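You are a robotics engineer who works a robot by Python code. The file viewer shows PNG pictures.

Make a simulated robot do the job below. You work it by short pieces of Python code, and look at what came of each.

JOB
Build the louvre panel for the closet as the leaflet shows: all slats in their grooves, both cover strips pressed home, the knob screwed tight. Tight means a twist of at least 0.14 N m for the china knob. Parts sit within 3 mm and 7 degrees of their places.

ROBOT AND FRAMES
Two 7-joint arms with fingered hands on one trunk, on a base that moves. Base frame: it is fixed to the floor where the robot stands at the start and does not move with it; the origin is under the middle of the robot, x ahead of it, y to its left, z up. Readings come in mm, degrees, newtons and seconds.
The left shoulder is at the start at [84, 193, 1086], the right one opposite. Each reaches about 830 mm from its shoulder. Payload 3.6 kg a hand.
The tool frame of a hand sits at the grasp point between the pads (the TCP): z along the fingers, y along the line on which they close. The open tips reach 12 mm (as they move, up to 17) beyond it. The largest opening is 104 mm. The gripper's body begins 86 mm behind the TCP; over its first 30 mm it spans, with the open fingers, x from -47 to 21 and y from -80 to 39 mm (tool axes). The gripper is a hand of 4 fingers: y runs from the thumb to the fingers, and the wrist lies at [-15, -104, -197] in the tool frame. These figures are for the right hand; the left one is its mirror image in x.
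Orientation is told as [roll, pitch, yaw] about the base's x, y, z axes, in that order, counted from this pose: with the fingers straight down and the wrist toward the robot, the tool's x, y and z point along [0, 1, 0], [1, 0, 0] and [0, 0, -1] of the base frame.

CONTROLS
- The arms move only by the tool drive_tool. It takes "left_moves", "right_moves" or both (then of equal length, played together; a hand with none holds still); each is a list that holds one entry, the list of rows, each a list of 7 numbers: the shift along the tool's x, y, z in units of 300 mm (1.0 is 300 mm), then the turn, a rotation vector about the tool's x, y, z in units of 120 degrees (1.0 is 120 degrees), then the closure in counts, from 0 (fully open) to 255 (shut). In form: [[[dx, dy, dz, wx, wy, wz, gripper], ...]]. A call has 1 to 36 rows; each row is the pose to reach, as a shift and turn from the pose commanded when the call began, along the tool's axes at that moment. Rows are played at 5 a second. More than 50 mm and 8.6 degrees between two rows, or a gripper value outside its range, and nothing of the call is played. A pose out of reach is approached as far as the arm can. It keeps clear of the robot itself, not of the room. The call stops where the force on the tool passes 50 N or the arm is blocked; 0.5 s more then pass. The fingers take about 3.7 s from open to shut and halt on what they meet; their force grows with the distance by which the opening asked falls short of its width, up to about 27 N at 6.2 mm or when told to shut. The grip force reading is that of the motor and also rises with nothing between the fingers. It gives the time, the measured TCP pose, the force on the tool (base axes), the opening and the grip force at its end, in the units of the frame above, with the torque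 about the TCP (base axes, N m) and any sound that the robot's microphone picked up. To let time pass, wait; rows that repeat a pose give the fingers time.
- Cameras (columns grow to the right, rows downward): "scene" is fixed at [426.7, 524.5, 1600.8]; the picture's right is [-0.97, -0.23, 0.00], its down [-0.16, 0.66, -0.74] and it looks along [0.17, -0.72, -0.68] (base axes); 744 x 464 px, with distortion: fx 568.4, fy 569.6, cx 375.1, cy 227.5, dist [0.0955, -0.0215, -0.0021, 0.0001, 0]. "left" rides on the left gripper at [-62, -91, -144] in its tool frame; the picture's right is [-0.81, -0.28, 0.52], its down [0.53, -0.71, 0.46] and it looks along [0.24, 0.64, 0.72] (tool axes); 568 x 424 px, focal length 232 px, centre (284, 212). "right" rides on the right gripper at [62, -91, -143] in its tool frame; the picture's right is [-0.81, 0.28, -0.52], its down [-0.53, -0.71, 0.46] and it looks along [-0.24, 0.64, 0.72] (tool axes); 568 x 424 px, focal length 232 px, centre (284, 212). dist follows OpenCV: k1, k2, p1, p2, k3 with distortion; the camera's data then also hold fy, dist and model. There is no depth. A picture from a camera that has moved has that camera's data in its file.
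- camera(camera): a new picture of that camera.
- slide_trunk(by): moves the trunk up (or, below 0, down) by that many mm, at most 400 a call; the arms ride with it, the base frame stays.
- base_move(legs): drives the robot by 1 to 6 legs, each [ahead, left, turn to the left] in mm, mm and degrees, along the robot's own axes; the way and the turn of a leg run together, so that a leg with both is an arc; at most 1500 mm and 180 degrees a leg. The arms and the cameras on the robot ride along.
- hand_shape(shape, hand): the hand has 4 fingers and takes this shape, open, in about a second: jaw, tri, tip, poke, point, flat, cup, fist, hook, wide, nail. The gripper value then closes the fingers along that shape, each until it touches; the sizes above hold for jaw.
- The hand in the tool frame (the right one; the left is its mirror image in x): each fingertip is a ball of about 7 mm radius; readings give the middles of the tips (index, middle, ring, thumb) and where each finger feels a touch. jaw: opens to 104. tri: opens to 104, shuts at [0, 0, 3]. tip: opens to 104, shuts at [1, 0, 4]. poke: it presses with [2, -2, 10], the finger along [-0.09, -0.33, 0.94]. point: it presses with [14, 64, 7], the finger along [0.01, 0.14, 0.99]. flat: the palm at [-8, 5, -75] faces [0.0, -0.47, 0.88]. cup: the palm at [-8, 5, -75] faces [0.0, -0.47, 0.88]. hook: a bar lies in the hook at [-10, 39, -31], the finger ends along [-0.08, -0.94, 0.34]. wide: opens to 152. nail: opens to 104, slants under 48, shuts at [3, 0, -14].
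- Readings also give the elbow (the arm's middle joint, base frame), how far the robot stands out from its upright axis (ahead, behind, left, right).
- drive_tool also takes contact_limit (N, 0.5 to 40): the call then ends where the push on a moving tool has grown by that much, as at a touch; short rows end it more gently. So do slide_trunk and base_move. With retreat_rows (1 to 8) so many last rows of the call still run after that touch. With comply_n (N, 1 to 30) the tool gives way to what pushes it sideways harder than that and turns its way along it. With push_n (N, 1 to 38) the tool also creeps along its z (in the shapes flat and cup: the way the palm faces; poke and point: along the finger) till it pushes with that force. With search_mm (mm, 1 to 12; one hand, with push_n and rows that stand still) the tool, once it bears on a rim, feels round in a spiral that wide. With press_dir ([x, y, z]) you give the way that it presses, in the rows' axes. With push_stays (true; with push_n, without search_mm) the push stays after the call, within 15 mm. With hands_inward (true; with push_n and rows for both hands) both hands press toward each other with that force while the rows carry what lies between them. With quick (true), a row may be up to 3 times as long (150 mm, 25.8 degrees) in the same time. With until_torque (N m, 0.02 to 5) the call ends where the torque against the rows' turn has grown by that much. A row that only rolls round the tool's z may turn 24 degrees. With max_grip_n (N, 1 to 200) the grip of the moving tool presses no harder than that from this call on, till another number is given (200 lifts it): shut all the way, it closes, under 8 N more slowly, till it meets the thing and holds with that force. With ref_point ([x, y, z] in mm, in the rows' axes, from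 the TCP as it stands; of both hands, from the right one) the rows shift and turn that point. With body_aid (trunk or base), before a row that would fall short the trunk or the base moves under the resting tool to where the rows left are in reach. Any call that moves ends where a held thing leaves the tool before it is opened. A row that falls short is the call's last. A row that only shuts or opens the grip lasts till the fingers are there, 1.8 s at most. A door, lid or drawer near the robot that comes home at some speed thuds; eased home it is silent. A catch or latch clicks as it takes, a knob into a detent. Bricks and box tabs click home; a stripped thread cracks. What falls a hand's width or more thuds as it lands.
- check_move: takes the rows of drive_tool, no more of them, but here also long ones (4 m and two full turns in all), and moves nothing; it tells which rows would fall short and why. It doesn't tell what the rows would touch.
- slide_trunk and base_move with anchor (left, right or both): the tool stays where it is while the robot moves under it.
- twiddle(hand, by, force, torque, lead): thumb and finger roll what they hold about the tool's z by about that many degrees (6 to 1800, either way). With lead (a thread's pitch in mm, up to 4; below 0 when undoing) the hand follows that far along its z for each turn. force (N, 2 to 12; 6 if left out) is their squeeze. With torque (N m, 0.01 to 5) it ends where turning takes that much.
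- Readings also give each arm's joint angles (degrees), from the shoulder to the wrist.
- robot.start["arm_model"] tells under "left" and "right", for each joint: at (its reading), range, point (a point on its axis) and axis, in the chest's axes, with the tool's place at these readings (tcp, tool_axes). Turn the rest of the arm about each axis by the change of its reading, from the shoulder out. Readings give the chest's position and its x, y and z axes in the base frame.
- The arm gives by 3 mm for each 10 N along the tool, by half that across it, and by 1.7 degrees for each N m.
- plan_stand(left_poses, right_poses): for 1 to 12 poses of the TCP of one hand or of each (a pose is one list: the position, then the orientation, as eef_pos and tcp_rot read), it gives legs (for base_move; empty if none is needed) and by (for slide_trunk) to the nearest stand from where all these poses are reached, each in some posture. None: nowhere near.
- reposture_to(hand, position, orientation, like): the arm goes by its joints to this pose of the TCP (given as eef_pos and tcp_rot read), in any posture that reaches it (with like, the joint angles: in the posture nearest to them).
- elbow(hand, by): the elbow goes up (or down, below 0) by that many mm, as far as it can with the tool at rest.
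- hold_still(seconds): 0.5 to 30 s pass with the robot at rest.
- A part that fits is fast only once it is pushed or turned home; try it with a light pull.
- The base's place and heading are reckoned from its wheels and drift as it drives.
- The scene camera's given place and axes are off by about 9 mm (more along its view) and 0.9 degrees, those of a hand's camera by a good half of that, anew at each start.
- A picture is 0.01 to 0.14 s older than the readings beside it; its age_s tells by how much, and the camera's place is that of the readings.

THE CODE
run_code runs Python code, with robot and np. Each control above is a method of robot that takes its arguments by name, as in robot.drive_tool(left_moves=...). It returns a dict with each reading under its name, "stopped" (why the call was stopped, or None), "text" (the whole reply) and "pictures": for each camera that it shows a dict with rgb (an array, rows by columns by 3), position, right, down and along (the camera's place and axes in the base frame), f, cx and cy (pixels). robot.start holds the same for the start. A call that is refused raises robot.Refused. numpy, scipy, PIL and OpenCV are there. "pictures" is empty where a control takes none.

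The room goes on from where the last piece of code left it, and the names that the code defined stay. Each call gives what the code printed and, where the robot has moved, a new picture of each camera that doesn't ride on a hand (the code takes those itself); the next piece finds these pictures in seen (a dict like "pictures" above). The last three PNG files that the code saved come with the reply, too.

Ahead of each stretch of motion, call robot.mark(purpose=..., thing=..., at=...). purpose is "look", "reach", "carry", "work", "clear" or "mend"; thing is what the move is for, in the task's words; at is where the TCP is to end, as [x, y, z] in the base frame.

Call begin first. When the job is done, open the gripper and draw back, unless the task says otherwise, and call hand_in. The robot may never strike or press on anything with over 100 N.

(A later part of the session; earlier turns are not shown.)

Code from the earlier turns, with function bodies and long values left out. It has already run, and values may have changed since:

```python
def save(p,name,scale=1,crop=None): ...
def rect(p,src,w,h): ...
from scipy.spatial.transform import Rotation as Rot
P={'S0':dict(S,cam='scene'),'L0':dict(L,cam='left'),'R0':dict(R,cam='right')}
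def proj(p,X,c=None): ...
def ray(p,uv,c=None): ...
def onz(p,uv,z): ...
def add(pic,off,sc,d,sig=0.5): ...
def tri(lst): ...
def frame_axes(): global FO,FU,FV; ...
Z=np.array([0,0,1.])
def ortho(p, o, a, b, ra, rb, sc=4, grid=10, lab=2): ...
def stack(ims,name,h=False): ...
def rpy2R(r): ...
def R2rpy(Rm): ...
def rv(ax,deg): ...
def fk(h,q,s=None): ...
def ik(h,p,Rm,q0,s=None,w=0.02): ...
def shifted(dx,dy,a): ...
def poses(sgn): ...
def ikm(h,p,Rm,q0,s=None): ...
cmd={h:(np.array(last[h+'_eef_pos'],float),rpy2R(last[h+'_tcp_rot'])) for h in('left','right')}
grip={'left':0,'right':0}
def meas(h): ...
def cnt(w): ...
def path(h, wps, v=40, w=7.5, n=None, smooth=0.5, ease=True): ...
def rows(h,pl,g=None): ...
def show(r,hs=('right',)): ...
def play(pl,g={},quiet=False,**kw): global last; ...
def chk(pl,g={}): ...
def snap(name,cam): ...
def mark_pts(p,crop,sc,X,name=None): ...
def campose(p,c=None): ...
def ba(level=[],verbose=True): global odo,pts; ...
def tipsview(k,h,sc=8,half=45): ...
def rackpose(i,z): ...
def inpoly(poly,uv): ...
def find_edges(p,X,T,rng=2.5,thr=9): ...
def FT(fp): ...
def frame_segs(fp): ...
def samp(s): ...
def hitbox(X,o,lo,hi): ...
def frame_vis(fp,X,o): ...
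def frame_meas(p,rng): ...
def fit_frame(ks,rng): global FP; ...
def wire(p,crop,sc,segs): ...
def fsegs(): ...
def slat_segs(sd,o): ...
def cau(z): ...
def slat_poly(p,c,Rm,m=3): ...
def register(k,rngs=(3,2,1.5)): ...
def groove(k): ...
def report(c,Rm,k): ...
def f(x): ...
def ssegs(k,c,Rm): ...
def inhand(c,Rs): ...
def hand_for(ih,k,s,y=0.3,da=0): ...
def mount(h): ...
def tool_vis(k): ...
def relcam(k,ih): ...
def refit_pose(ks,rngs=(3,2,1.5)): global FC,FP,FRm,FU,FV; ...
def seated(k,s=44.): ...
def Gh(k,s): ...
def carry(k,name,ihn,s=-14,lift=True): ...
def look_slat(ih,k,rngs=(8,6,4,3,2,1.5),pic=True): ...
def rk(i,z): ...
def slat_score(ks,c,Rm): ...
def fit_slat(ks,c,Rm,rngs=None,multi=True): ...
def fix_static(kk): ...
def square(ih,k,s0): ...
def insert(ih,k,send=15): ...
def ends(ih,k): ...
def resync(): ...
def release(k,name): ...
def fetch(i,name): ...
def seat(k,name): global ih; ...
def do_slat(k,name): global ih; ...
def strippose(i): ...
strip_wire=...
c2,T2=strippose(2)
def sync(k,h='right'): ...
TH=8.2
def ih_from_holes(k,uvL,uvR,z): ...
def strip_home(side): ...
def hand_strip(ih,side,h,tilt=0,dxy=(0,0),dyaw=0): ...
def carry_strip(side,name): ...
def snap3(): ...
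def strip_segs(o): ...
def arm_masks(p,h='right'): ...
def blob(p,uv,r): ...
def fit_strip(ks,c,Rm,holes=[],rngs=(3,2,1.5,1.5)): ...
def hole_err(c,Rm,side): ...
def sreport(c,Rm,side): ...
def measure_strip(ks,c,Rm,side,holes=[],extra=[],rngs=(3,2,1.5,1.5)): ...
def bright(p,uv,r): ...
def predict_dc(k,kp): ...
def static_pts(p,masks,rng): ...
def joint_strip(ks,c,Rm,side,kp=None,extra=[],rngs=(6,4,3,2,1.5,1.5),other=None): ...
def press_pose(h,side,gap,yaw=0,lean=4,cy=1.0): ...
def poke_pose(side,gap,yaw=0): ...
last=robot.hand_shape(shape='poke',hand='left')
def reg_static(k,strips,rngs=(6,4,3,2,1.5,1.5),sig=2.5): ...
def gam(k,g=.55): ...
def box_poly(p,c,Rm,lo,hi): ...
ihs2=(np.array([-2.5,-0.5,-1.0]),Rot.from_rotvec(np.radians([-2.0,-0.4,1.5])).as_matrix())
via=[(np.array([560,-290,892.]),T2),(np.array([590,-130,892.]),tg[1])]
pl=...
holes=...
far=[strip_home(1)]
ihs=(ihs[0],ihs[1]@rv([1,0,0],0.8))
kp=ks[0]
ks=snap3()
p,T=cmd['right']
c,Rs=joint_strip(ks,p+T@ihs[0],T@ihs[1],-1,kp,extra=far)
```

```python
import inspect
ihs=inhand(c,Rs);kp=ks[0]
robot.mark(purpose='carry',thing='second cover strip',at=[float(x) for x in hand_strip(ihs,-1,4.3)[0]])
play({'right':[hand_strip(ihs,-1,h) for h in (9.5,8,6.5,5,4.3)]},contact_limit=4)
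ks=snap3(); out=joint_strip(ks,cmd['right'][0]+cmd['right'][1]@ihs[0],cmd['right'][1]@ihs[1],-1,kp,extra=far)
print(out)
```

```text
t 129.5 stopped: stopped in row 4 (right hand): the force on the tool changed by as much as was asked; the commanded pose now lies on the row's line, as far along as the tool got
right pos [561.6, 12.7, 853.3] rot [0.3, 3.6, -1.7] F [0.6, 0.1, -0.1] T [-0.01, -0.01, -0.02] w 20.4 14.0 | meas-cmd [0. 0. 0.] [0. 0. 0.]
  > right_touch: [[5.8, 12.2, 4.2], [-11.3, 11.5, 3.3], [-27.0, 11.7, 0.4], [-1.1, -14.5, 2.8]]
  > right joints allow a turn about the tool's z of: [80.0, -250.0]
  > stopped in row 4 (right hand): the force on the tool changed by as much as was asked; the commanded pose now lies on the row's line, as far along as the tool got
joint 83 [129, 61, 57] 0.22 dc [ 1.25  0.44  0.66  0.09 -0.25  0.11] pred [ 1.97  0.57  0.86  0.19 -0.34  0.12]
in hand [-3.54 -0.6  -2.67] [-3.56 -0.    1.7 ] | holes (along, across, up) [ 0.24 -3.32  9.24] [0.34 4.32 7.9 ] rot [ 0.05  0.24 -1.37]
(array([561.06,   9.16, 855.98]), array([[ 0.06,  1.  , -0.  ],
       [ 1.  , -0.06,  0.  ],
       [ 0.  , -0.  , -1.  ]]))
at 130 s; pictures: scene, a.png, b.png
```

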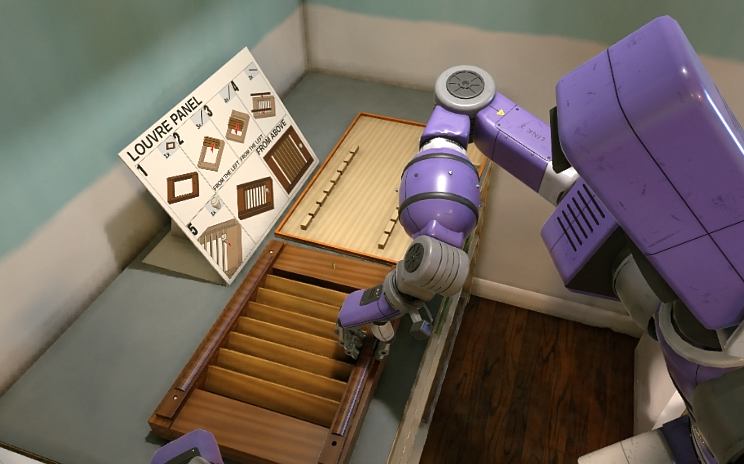

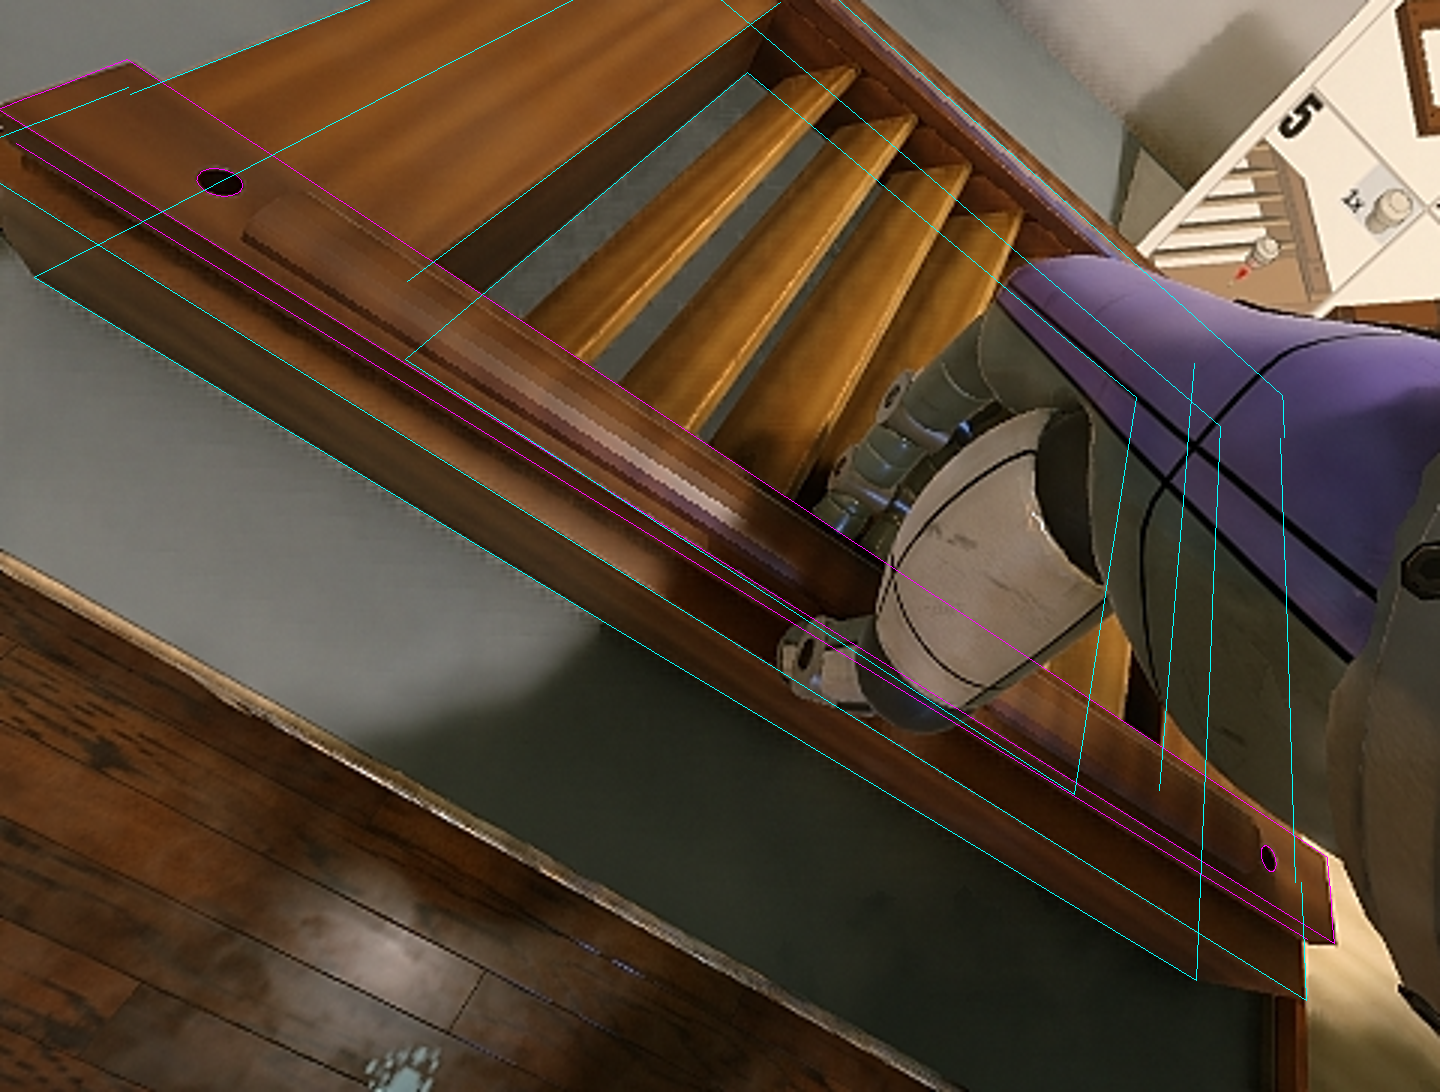

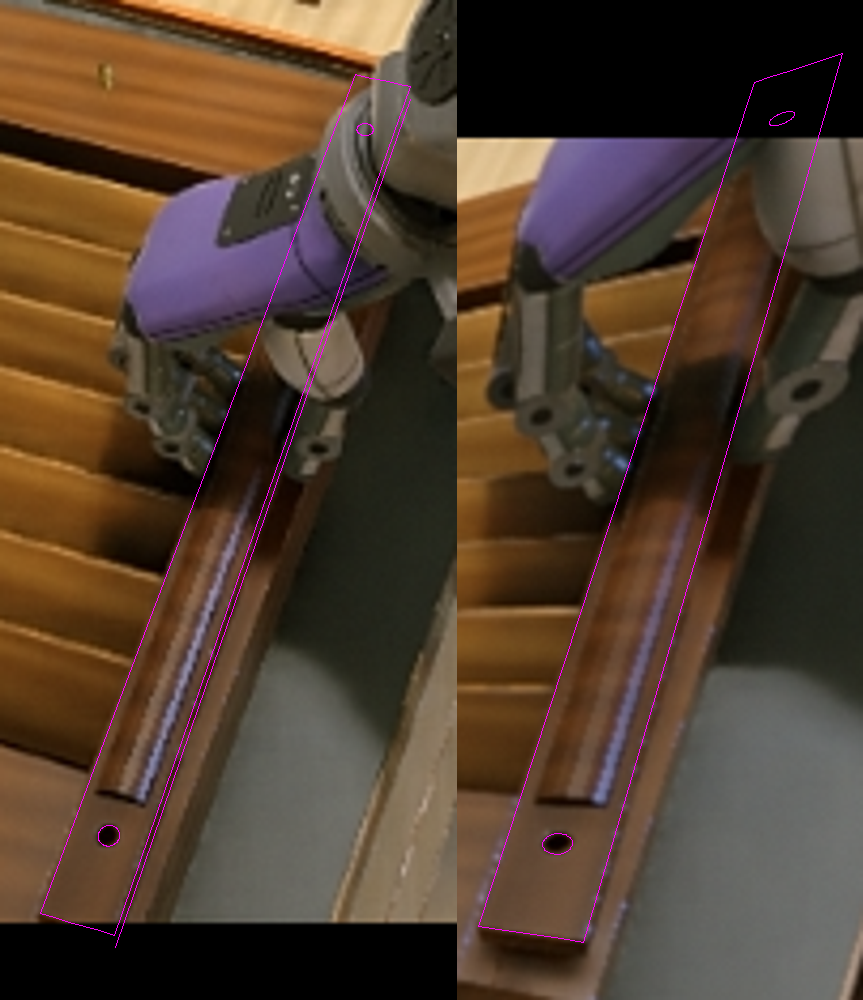

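```python
print(ihs[0],ihs[1])
a=P['R40']['rgb'];b=P[ks[0]]['rgb']
from PIL import Image
im=np.dstack([a[...,1],b[...,1],b[...,1]])
Image.fromarray(np.clip(im.astype(float)*2,0,255).astype(np.uint8)).resize((568*3,424*3),Image.BICUBIC).save('a.png')
a=P['L40']['rgb'];b=P[ks[2]]['rgb']
im=np.dstack([a[...,1],b[...,1],b[...,1]])
Image.fromarray(np.clip(im.astype(float)*2,0,255).astype(np.uint8)).resize((568*3,424*3),Image.BICUBIC).save('b.png')
print(last['text'])
```

```text
[-3.74 -0.07 -2.39] [[ 1.   -0.05 -0.01]
 [ 0.05  1.    0.07]
 [ 0.   -0.07  1.  ]]
time: 129.5
left_eef_pos: [651.4, 316.4, 976.2]
left_tcp_rot: [0.0, -0.1, -44.8]
left_contact_force: [-0.7, -0.7, 0.1]
left_wrist_torque: [-0.03, 0.0, -0.01]
left_width: 0.2
left_finger_force: 0.0
left_shape: poke
left_fingertips: [[-2.7, 1.1, 3.0], [8.7, -4.4, -47.1], [25.4, -7.0, -54.8], [-6.2, -2.8, -41.6]]
left_joint angles: [124.8, 28.3, -74.8, 69.5, 100.5, -71.3, -24.5]
left_elbow: [318.5, 473.3, 1098.5]
right_eef_pos: [561.6, 12.7, 853.3]
right_tcp_rot: [0.3, 3.6, -1.7]
right_contact_force: [0.6, 0.1, -0.1]
right_wrist_torque: [-0.01, -0.01, -0.02]
right_width: 20.4
right_finger_force: 14.0
right_shape: jaw
right_fingertips: [[6.1, 15.6, 4.2], [-11.7, 16.8, 2.2], [-26.8, 15.8, 0.5], [0.0, -18.7, 2.6]]
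right_touch: [[5.8, 12.2, 4.2], [-11.3, 11.5, 3.3], [-27.0, 11.7, 0.4], [-1.1, -14.5, 2.8]]
right_joint angles: [-34.9, 122.1, 59.2, 137.8, 55.2, -80.8, 106.7]
right_elbow: [475.2, -277.4, 1138.8]
right joints allow a turn about the tool's z of: [80.0, -250.0]
trunk travel left (down, up): [-315.0, 221.0]
robot x, y, heading: [73.9, 45.1, 19.8]
stands out: [687.0, 281.0, 390.0, 514.0]
chest position: [138.8, 71.7, 1095.3]
chest axes: [[0.7839, 0.285, -0.5516], [-0.3417, 0.9398, 0.0], [0.5184, 0.1885, 0.8341]]
stopped in row 4 (right hand): the force on the tool changed by as much as was asked; the commanded pose now lies on the row's line, as far along as the tool got
at 130 s; pictures: a.png, b.png
```

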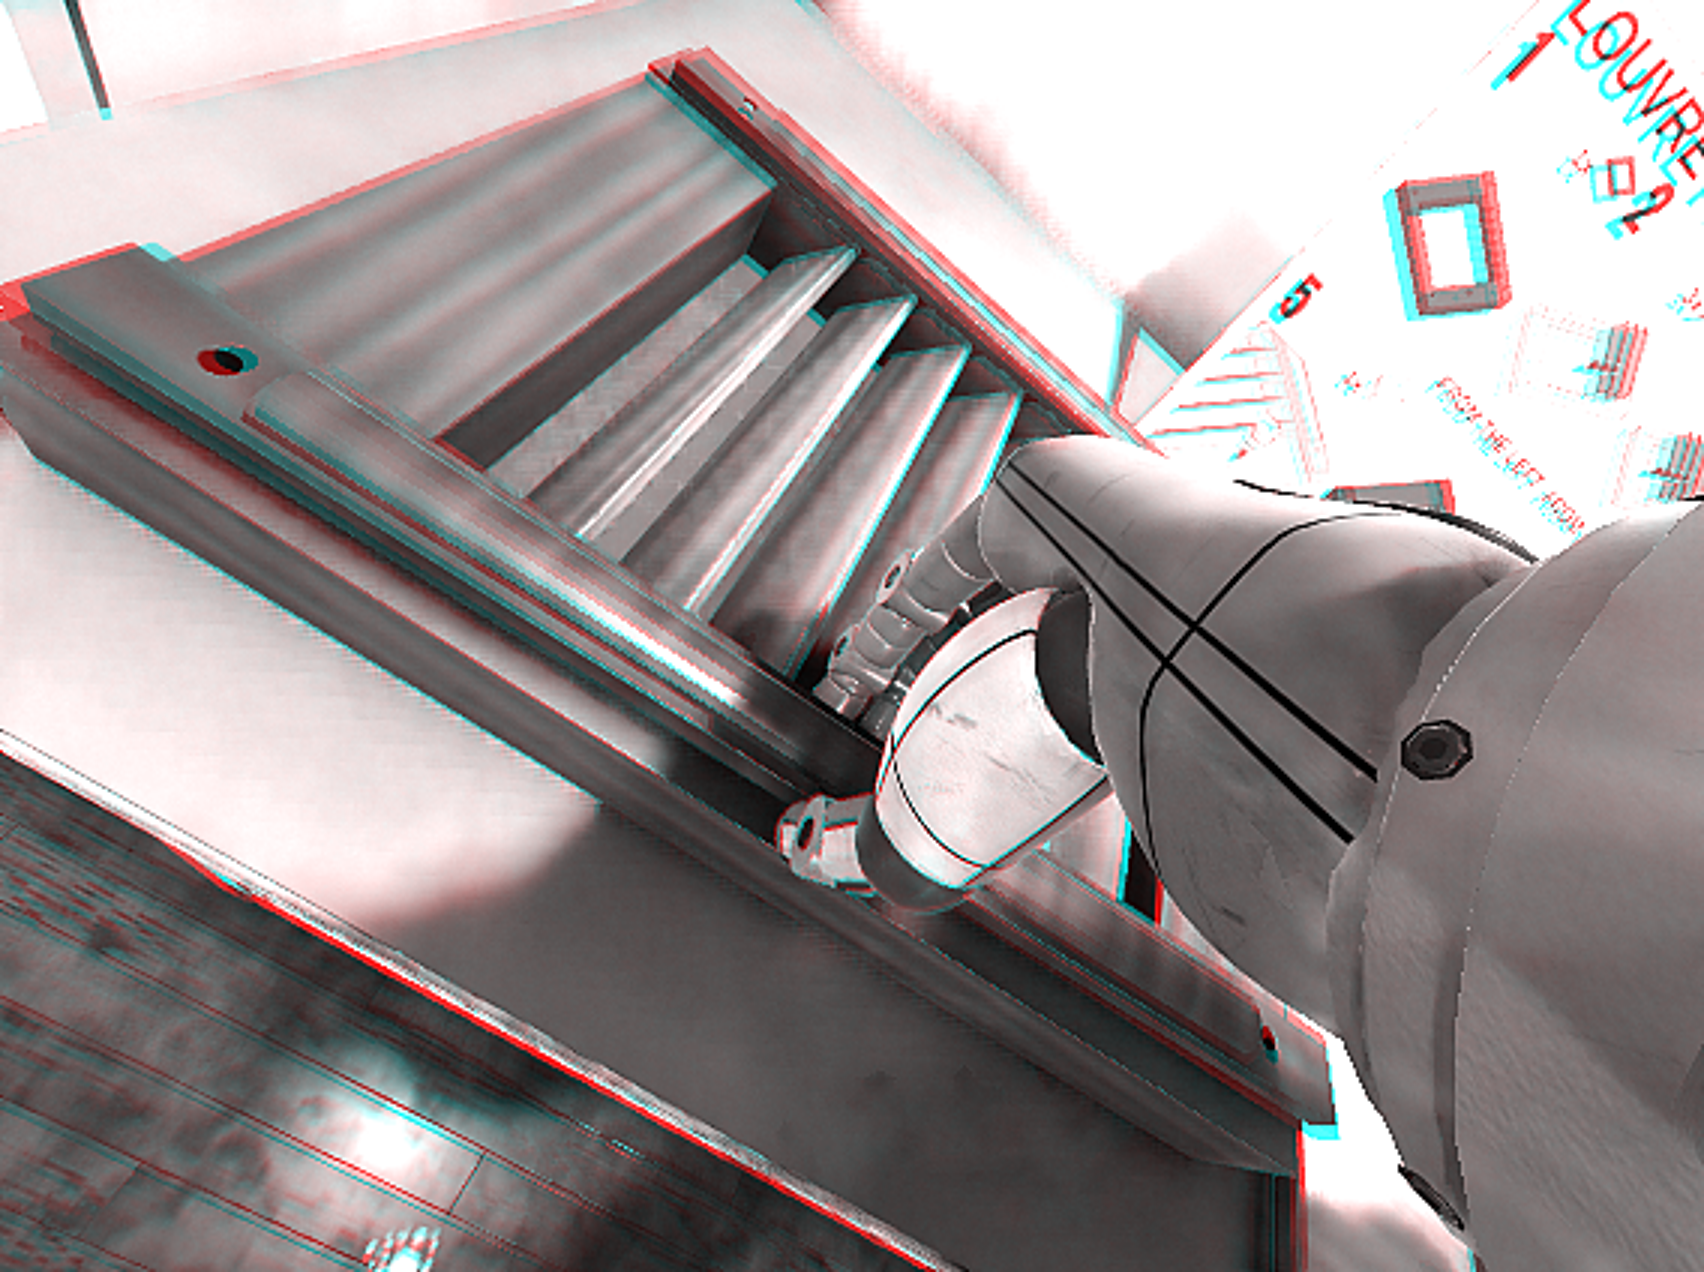

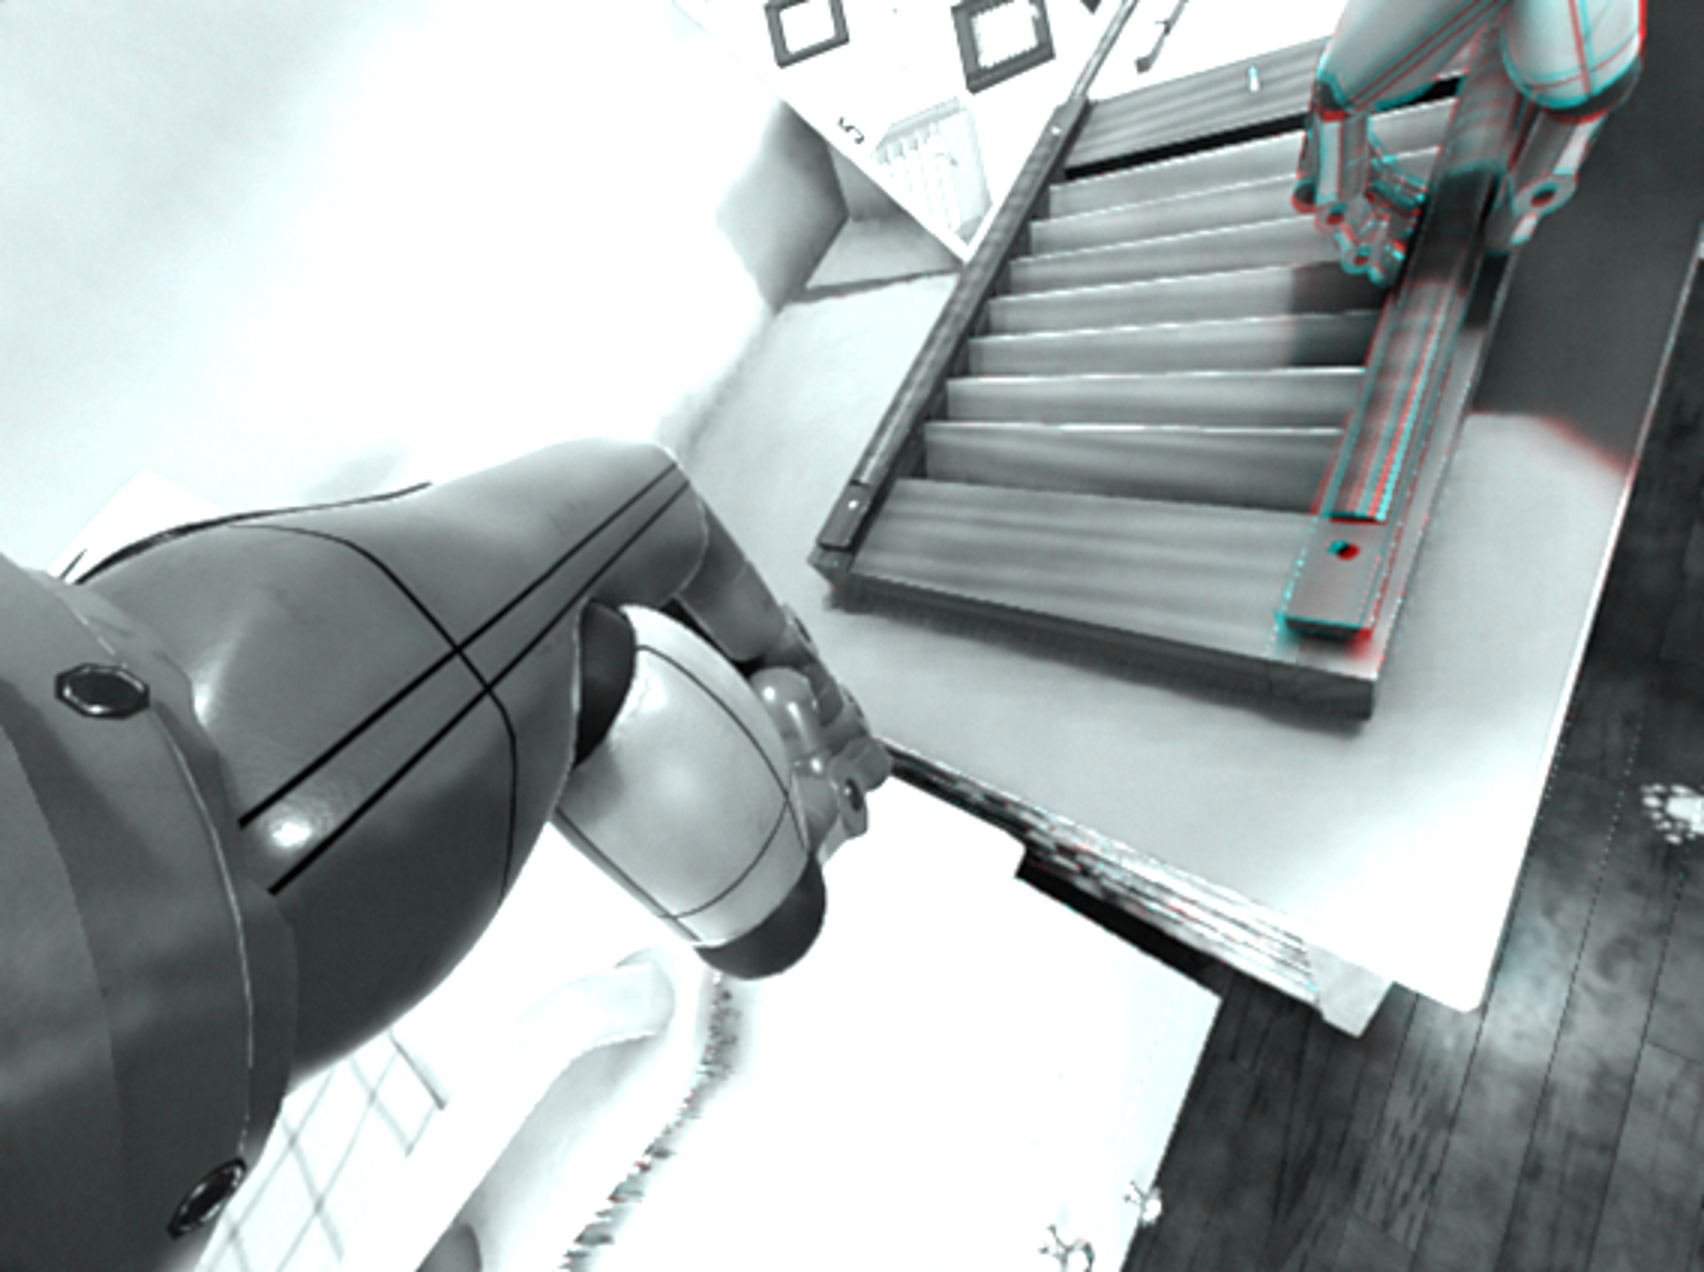

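```python
c,Rs=out
sync(ks[0]);ihs=inhand(c,Rs);kp=ks[0]
def hand_strip2(ih,side,h,roll=0):
    g,G=strip_home(side);R2=G@rv([1,0,0],roll)
    bot=g+G[:,2]*TH+h*Z; cc=bot-R2[:,2]*TH;T=R2@ih[1].T
    return cc-T@ih[0],T
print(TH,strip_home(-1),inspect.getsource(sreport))
tg=hand_strip2(ihs,-1,9.8,-3)
print(cmd['right'][0],R2rpy(cmd['right'][1]),tg[0],R2rpy(tg[1]))
```

```text
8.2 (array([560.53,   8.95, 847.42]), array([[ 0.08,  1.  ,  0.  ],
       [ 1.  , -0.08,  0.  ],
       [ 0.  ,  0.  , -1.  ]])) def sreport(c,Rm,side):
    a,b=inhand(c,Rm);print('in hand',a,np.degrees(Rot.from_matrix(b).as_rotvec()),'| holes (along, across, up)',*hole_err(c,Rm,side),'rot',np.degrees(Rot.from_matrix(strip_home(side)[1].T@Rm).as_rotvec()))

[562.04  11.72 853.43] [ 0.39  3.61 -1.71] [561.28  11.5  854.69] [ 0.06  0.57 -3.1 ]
at 130 s; pictures: none, as the robot has not moved
```

```python
robot.mark(purpose='mend',thing='second cover strip',at=[float(x) for x in tg[0]])
play({'right':path('right',[tg],n=3,ease=False)})
ks=snap3(); c,Rs=joint_strip(ks,cmd['right'][0]+cmd['right'][1]@ihs[0],cmd['right'][1]@ihs[1],-1,kp,extra=far)
print(last['right_fingertips'])
```

```text
t 130.5 stopped: None
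right pos [560.1, 11.3, 855.6] rot [0.2, 1.2, -3.2] F [0.6, 0.8, -0.1] T [0.01, 0.02, -0.04] w 20.4 13.7 | meas-cmd [-1.18 -0.2   0.91] [ 0.18  0.62 -0.1 ]
  > right_touch: [[5.3, 11.4, 4.4], [-10.7, 11.2, 2.7], [-27.5, 11.2, -0.2], [-1.4, -14.2, 2.7]]
  > right joints allow a turn about the tool's z of: [70.0, -260.0]
joint 84 [126, 58, 53] 0.2 dc [1.76 0.98 1.04 0.16 0.06 0.11] pred [2.54 0.73 1.48 0.41 0.23 0.16]
in hand [-3.16 -2.11 -1.84] [-3.43  0.12  1.4 ] | holes (along, across, up) [-0.59 -1.86  9.72] [-0.58 -0.24  8.55] rot [-2.85  0.22 -0.29]
[[6.1, 15.6, 4.2], [-11.7, 16.8, 2.2], [-26.8, 15.8, 0.5], [0.0, -18.7, 2.6]]
at 131 s; pictures: scene, a.png, b.png
```

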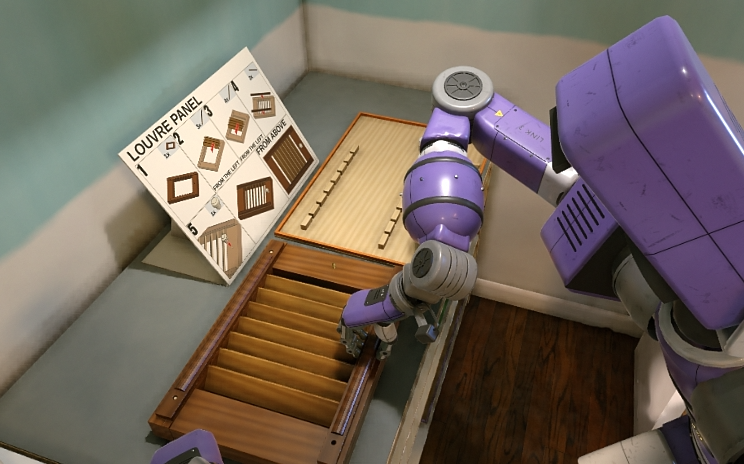

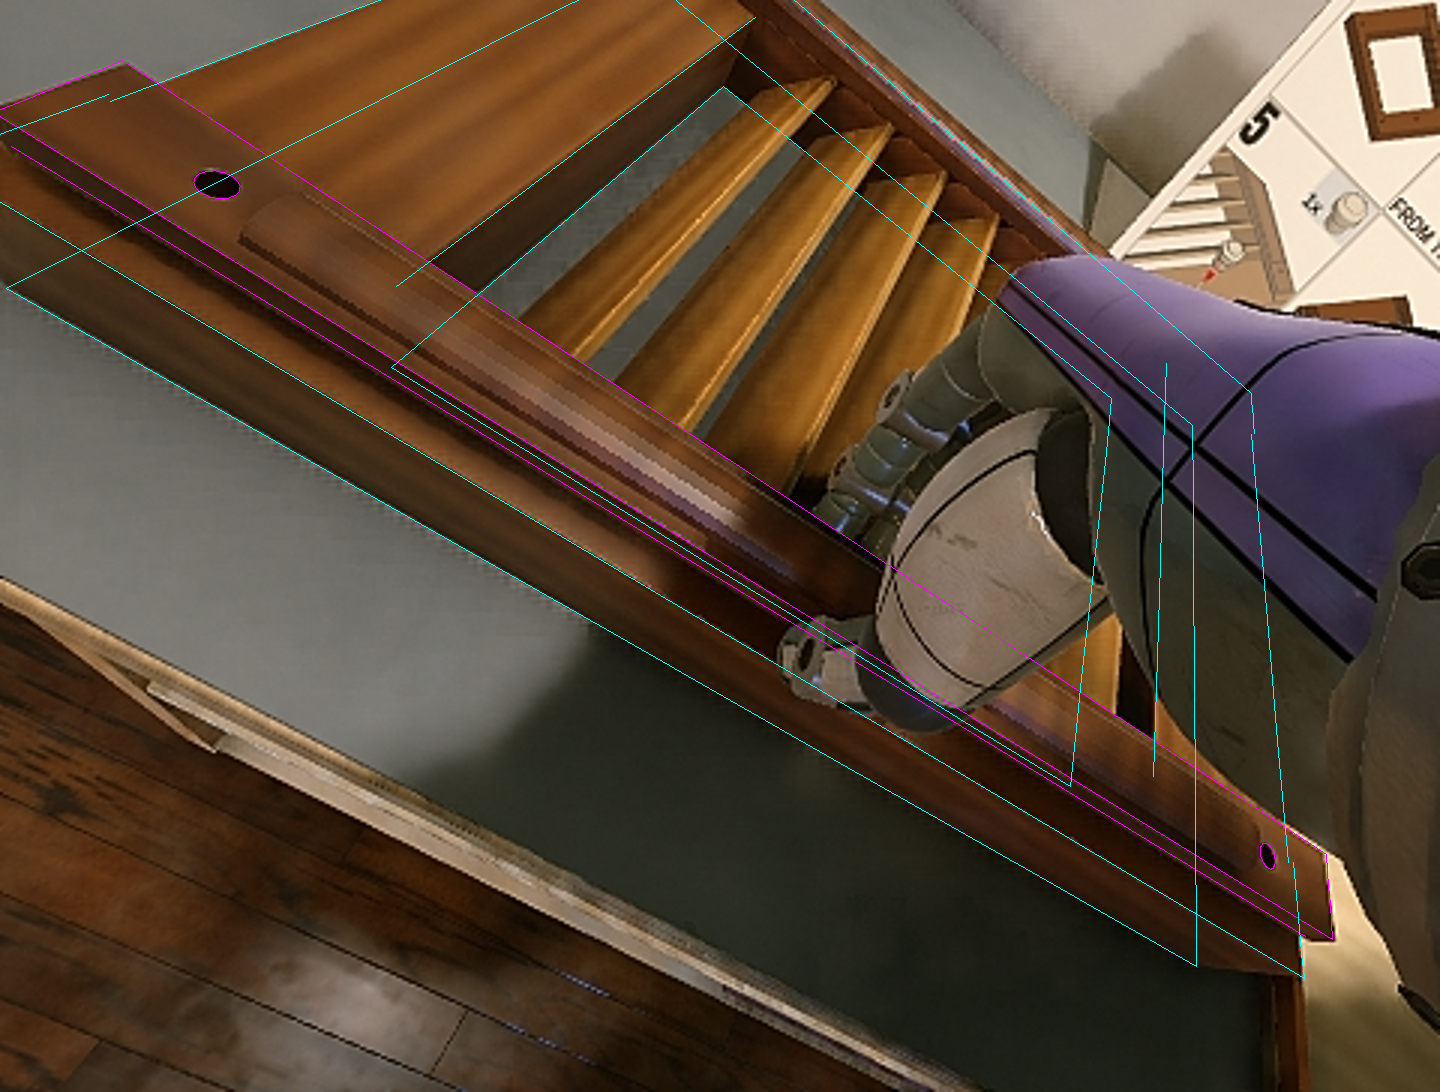

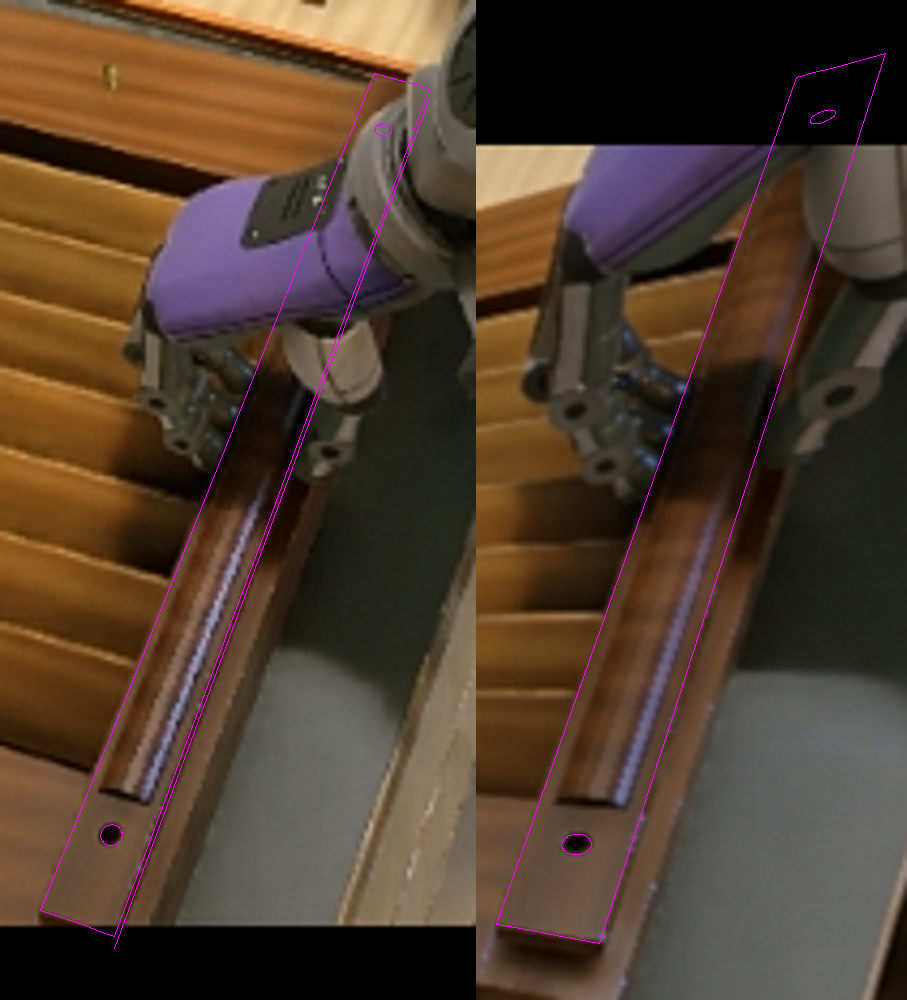

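```python
ihs=inhand(c,Rs);kp=ks[0]
tg=hand_strip2(ihs,-1,8.5,-3)
robot.mark(purpose='carry',thing='second cover strip',at=[float(x) for x in hand_strip2(ihs,-1,5,-3)[0]])
play({'right':path('right',[tg],n=2,ease=False)})
ks=snap3(); c,Rs=joint_strip(ks,cmd['right'][0]+cmd['right'][1]@ihs[0],cmd['right'][1]@ihs[1],-1,kp,extra=far)
print(last['right_fingertips'],last['right_joint angles'])
```

```text
t 131.3 stopped: None
right pos [559.3, 12.1, 853.6] rot [-0.1, 0.4, -3.8] F [0.0, -0.6, 0.0] T [0.07, 0.01, 0.0] w 20.2 13.8 | meas-cmd [-3.08  0.09 -0.44] [ 0.05 -0.04 -0.41]
  > right_touch: [[7.2, 12.4, 4.4], [-10.6, 11.5, 2.2], [-27.4, 11.4, -0.1], [0.5, -13.3, 2.2]]
  > right joints allow a turn about the tool's z of: [70.0, -260.0]
joint 83 [124, 54, 55] 0.22 dc [ 2.11  0.25  1.46 -0.04 -0.19  0.08] pred [ 3.03  0.28  1.7  -0.03 -0.35 -0.04]
in hand [-2.05 -2.32 -1.62] [-3.29 -0.05  1.85] | holes (along, across, up) [1.07 1.   7.82] [ 1.08 -1.52  8.75] rot [-2.86 -0.18  0.45]
[[5.6, 17.0, 3.9], [-11.7, 16.8, 2.2], [-26.8, 15.8, 0.5], [0.0, -18.7, 2.6]] [-35.5, 123.9, 58.6, 139.5, 51.8, -84.2, 111.8]
at 131 s; pictures: scene, a.png, b.png
```

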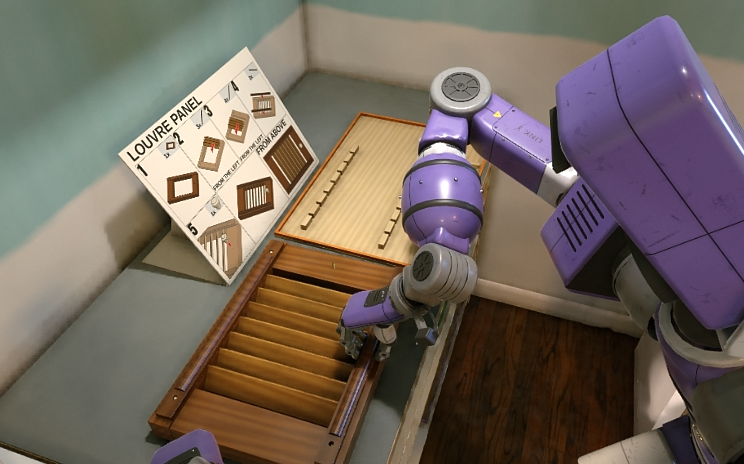

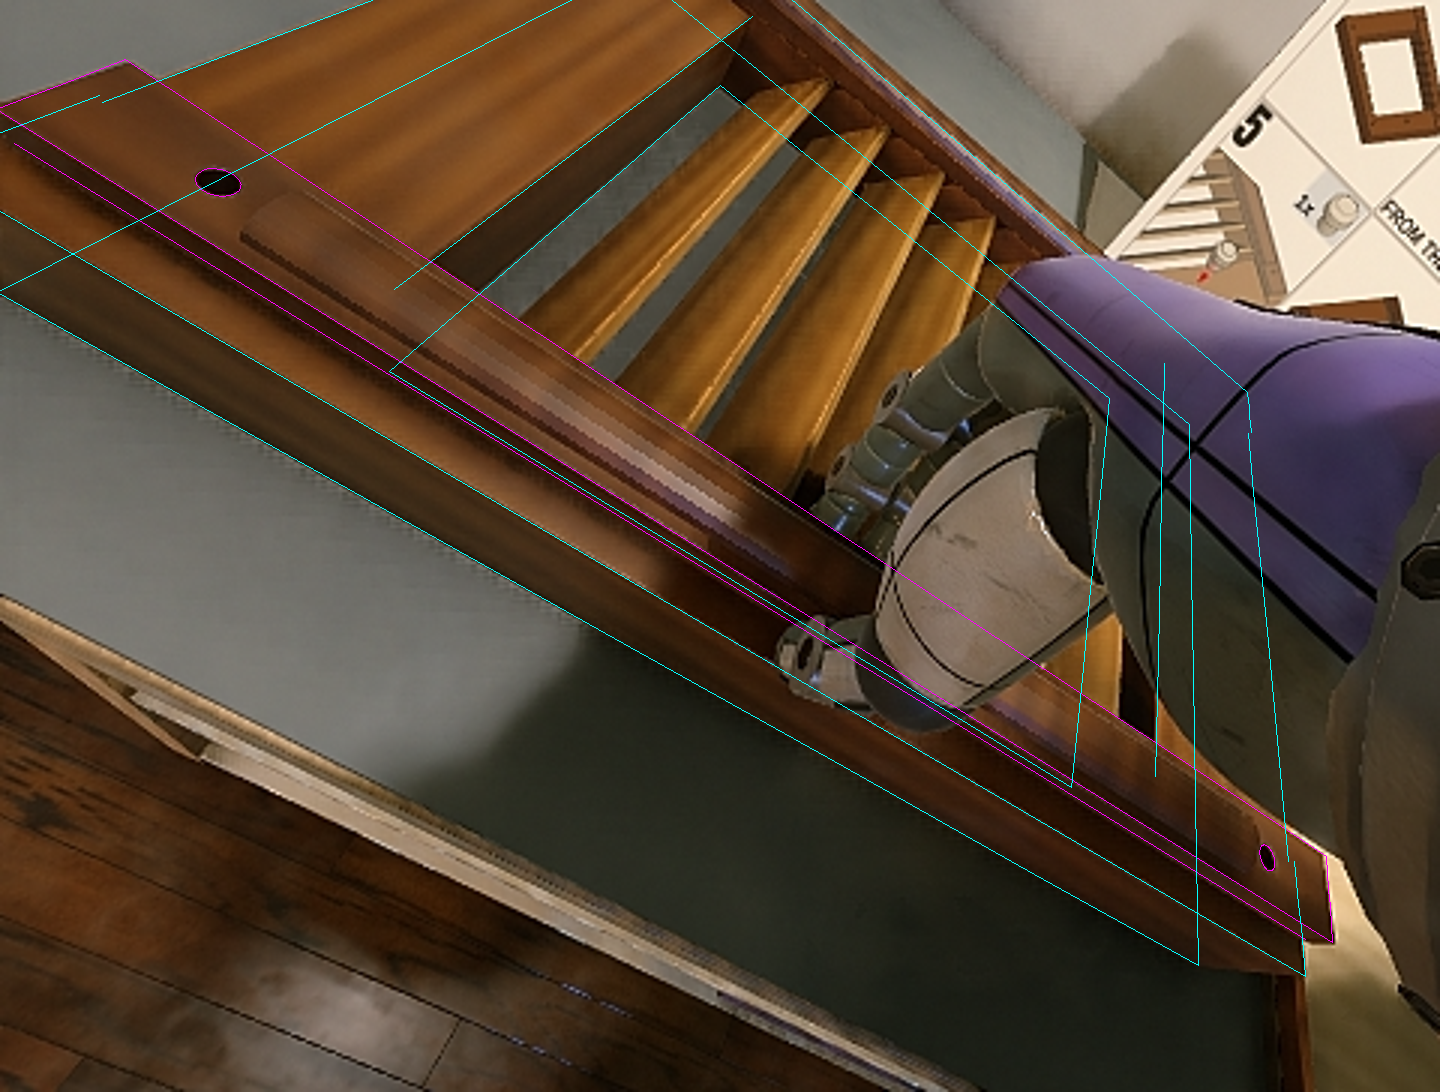

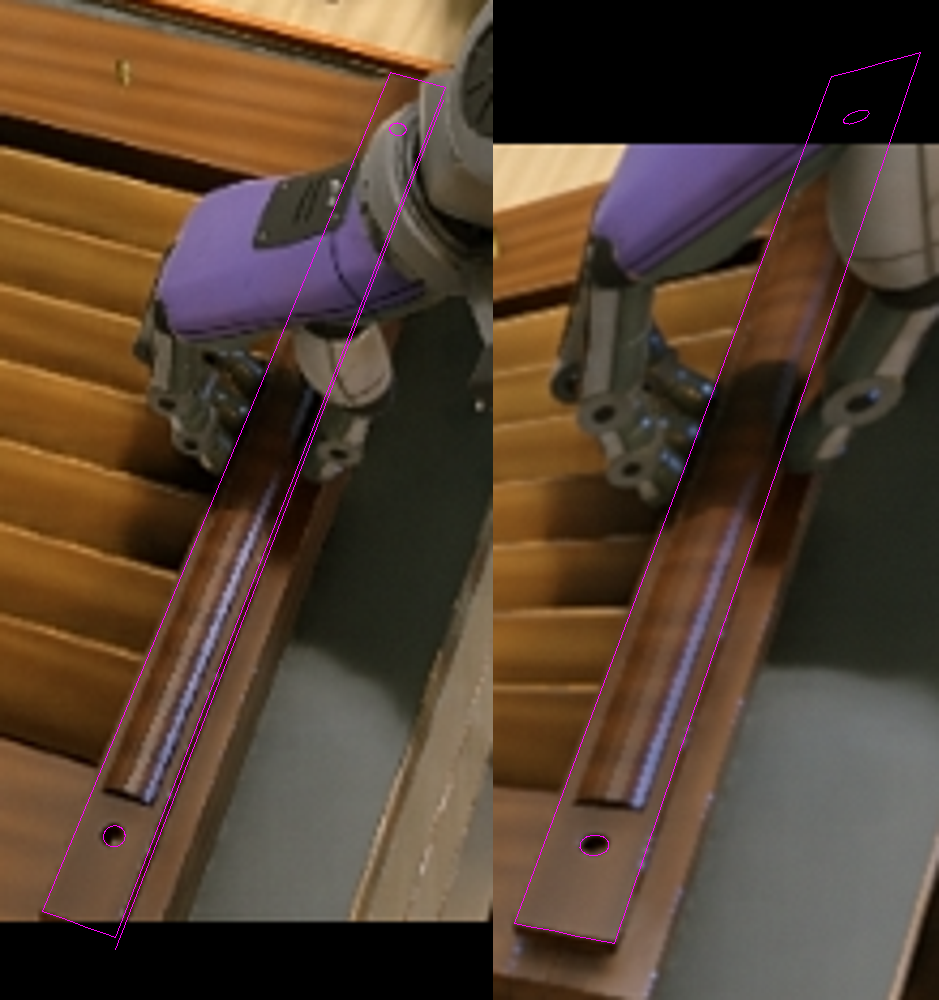

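```python
ihs=inhand(c,Rs);kp=ks[0]
p0,T0=cmd['right']
def part(h,f=.85):
    p,T=hand_strip2(ihs,-1,h,-3)
    q=p0+f*(p-p0);q[2]=p[2]
    return q,T0@Rot.from_rotvec(f*Rot.from_matrix(T0.T@T).as_rotvec()).as_matrix()
play({'right':[part(h) for h in (8.3,8.1,7.3,6.4,5.5)]})
ks=snap3(); c,Rs=joint_strip(ks,cmd['right'][0]+cmd['right'][1]@ihs[0],cmd['right'][1]@ihs[1],-1,kp,extra=far)
print(last['right_fingertips'],last['right_joint angles'])
```

```text
t 132.6 stopped: None
right pos [560.7, 11.5, 851.3] rot [0.0, 0.5, -3.2] F [0.1, 0.8, 0.2] T [0.0, 0.05, 0.0] w 20.2 13.8 | meas-cmd [-1.79  0.42  0.03] [ 0.03  0.19 -0.19]
  > right_touch: [[7.3, 11.7, 3.8], [-10.8, 12.1, 3.2], [-27.1, 11.8, 0.5], [0.5, -15.0, 3.3]]
  > right joints allow a turn about the tool's z of: [70.0, -260.0]
joint 83 [133, 56, 55] 0.22 dc [ 1.37 -0.01  0.83  0.08 -0.    0.12] pred [ 1.35  0.33  0.89  0.05 -0.1   0.25]
in hand [-2.16 -1.94 -2.06] [-3.18 -0.16  1.95] | holes (along, across, up) [0.05 0.79 5.56] [ 0.05 -0.13  6.32] rot [-2.88 -0.14  0.16]
[[7.4, 17.4, 4.0], [-11.7, 16.8, 2.2], [-26.8, 15.8, 0.5], [0.0, -18.7, 2.6]] [-35.6, 123.5, 58.2, 139.6, 51.2, -83.6, 111.2]
at 133 s; pictures: scene, a.png, b.png
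```

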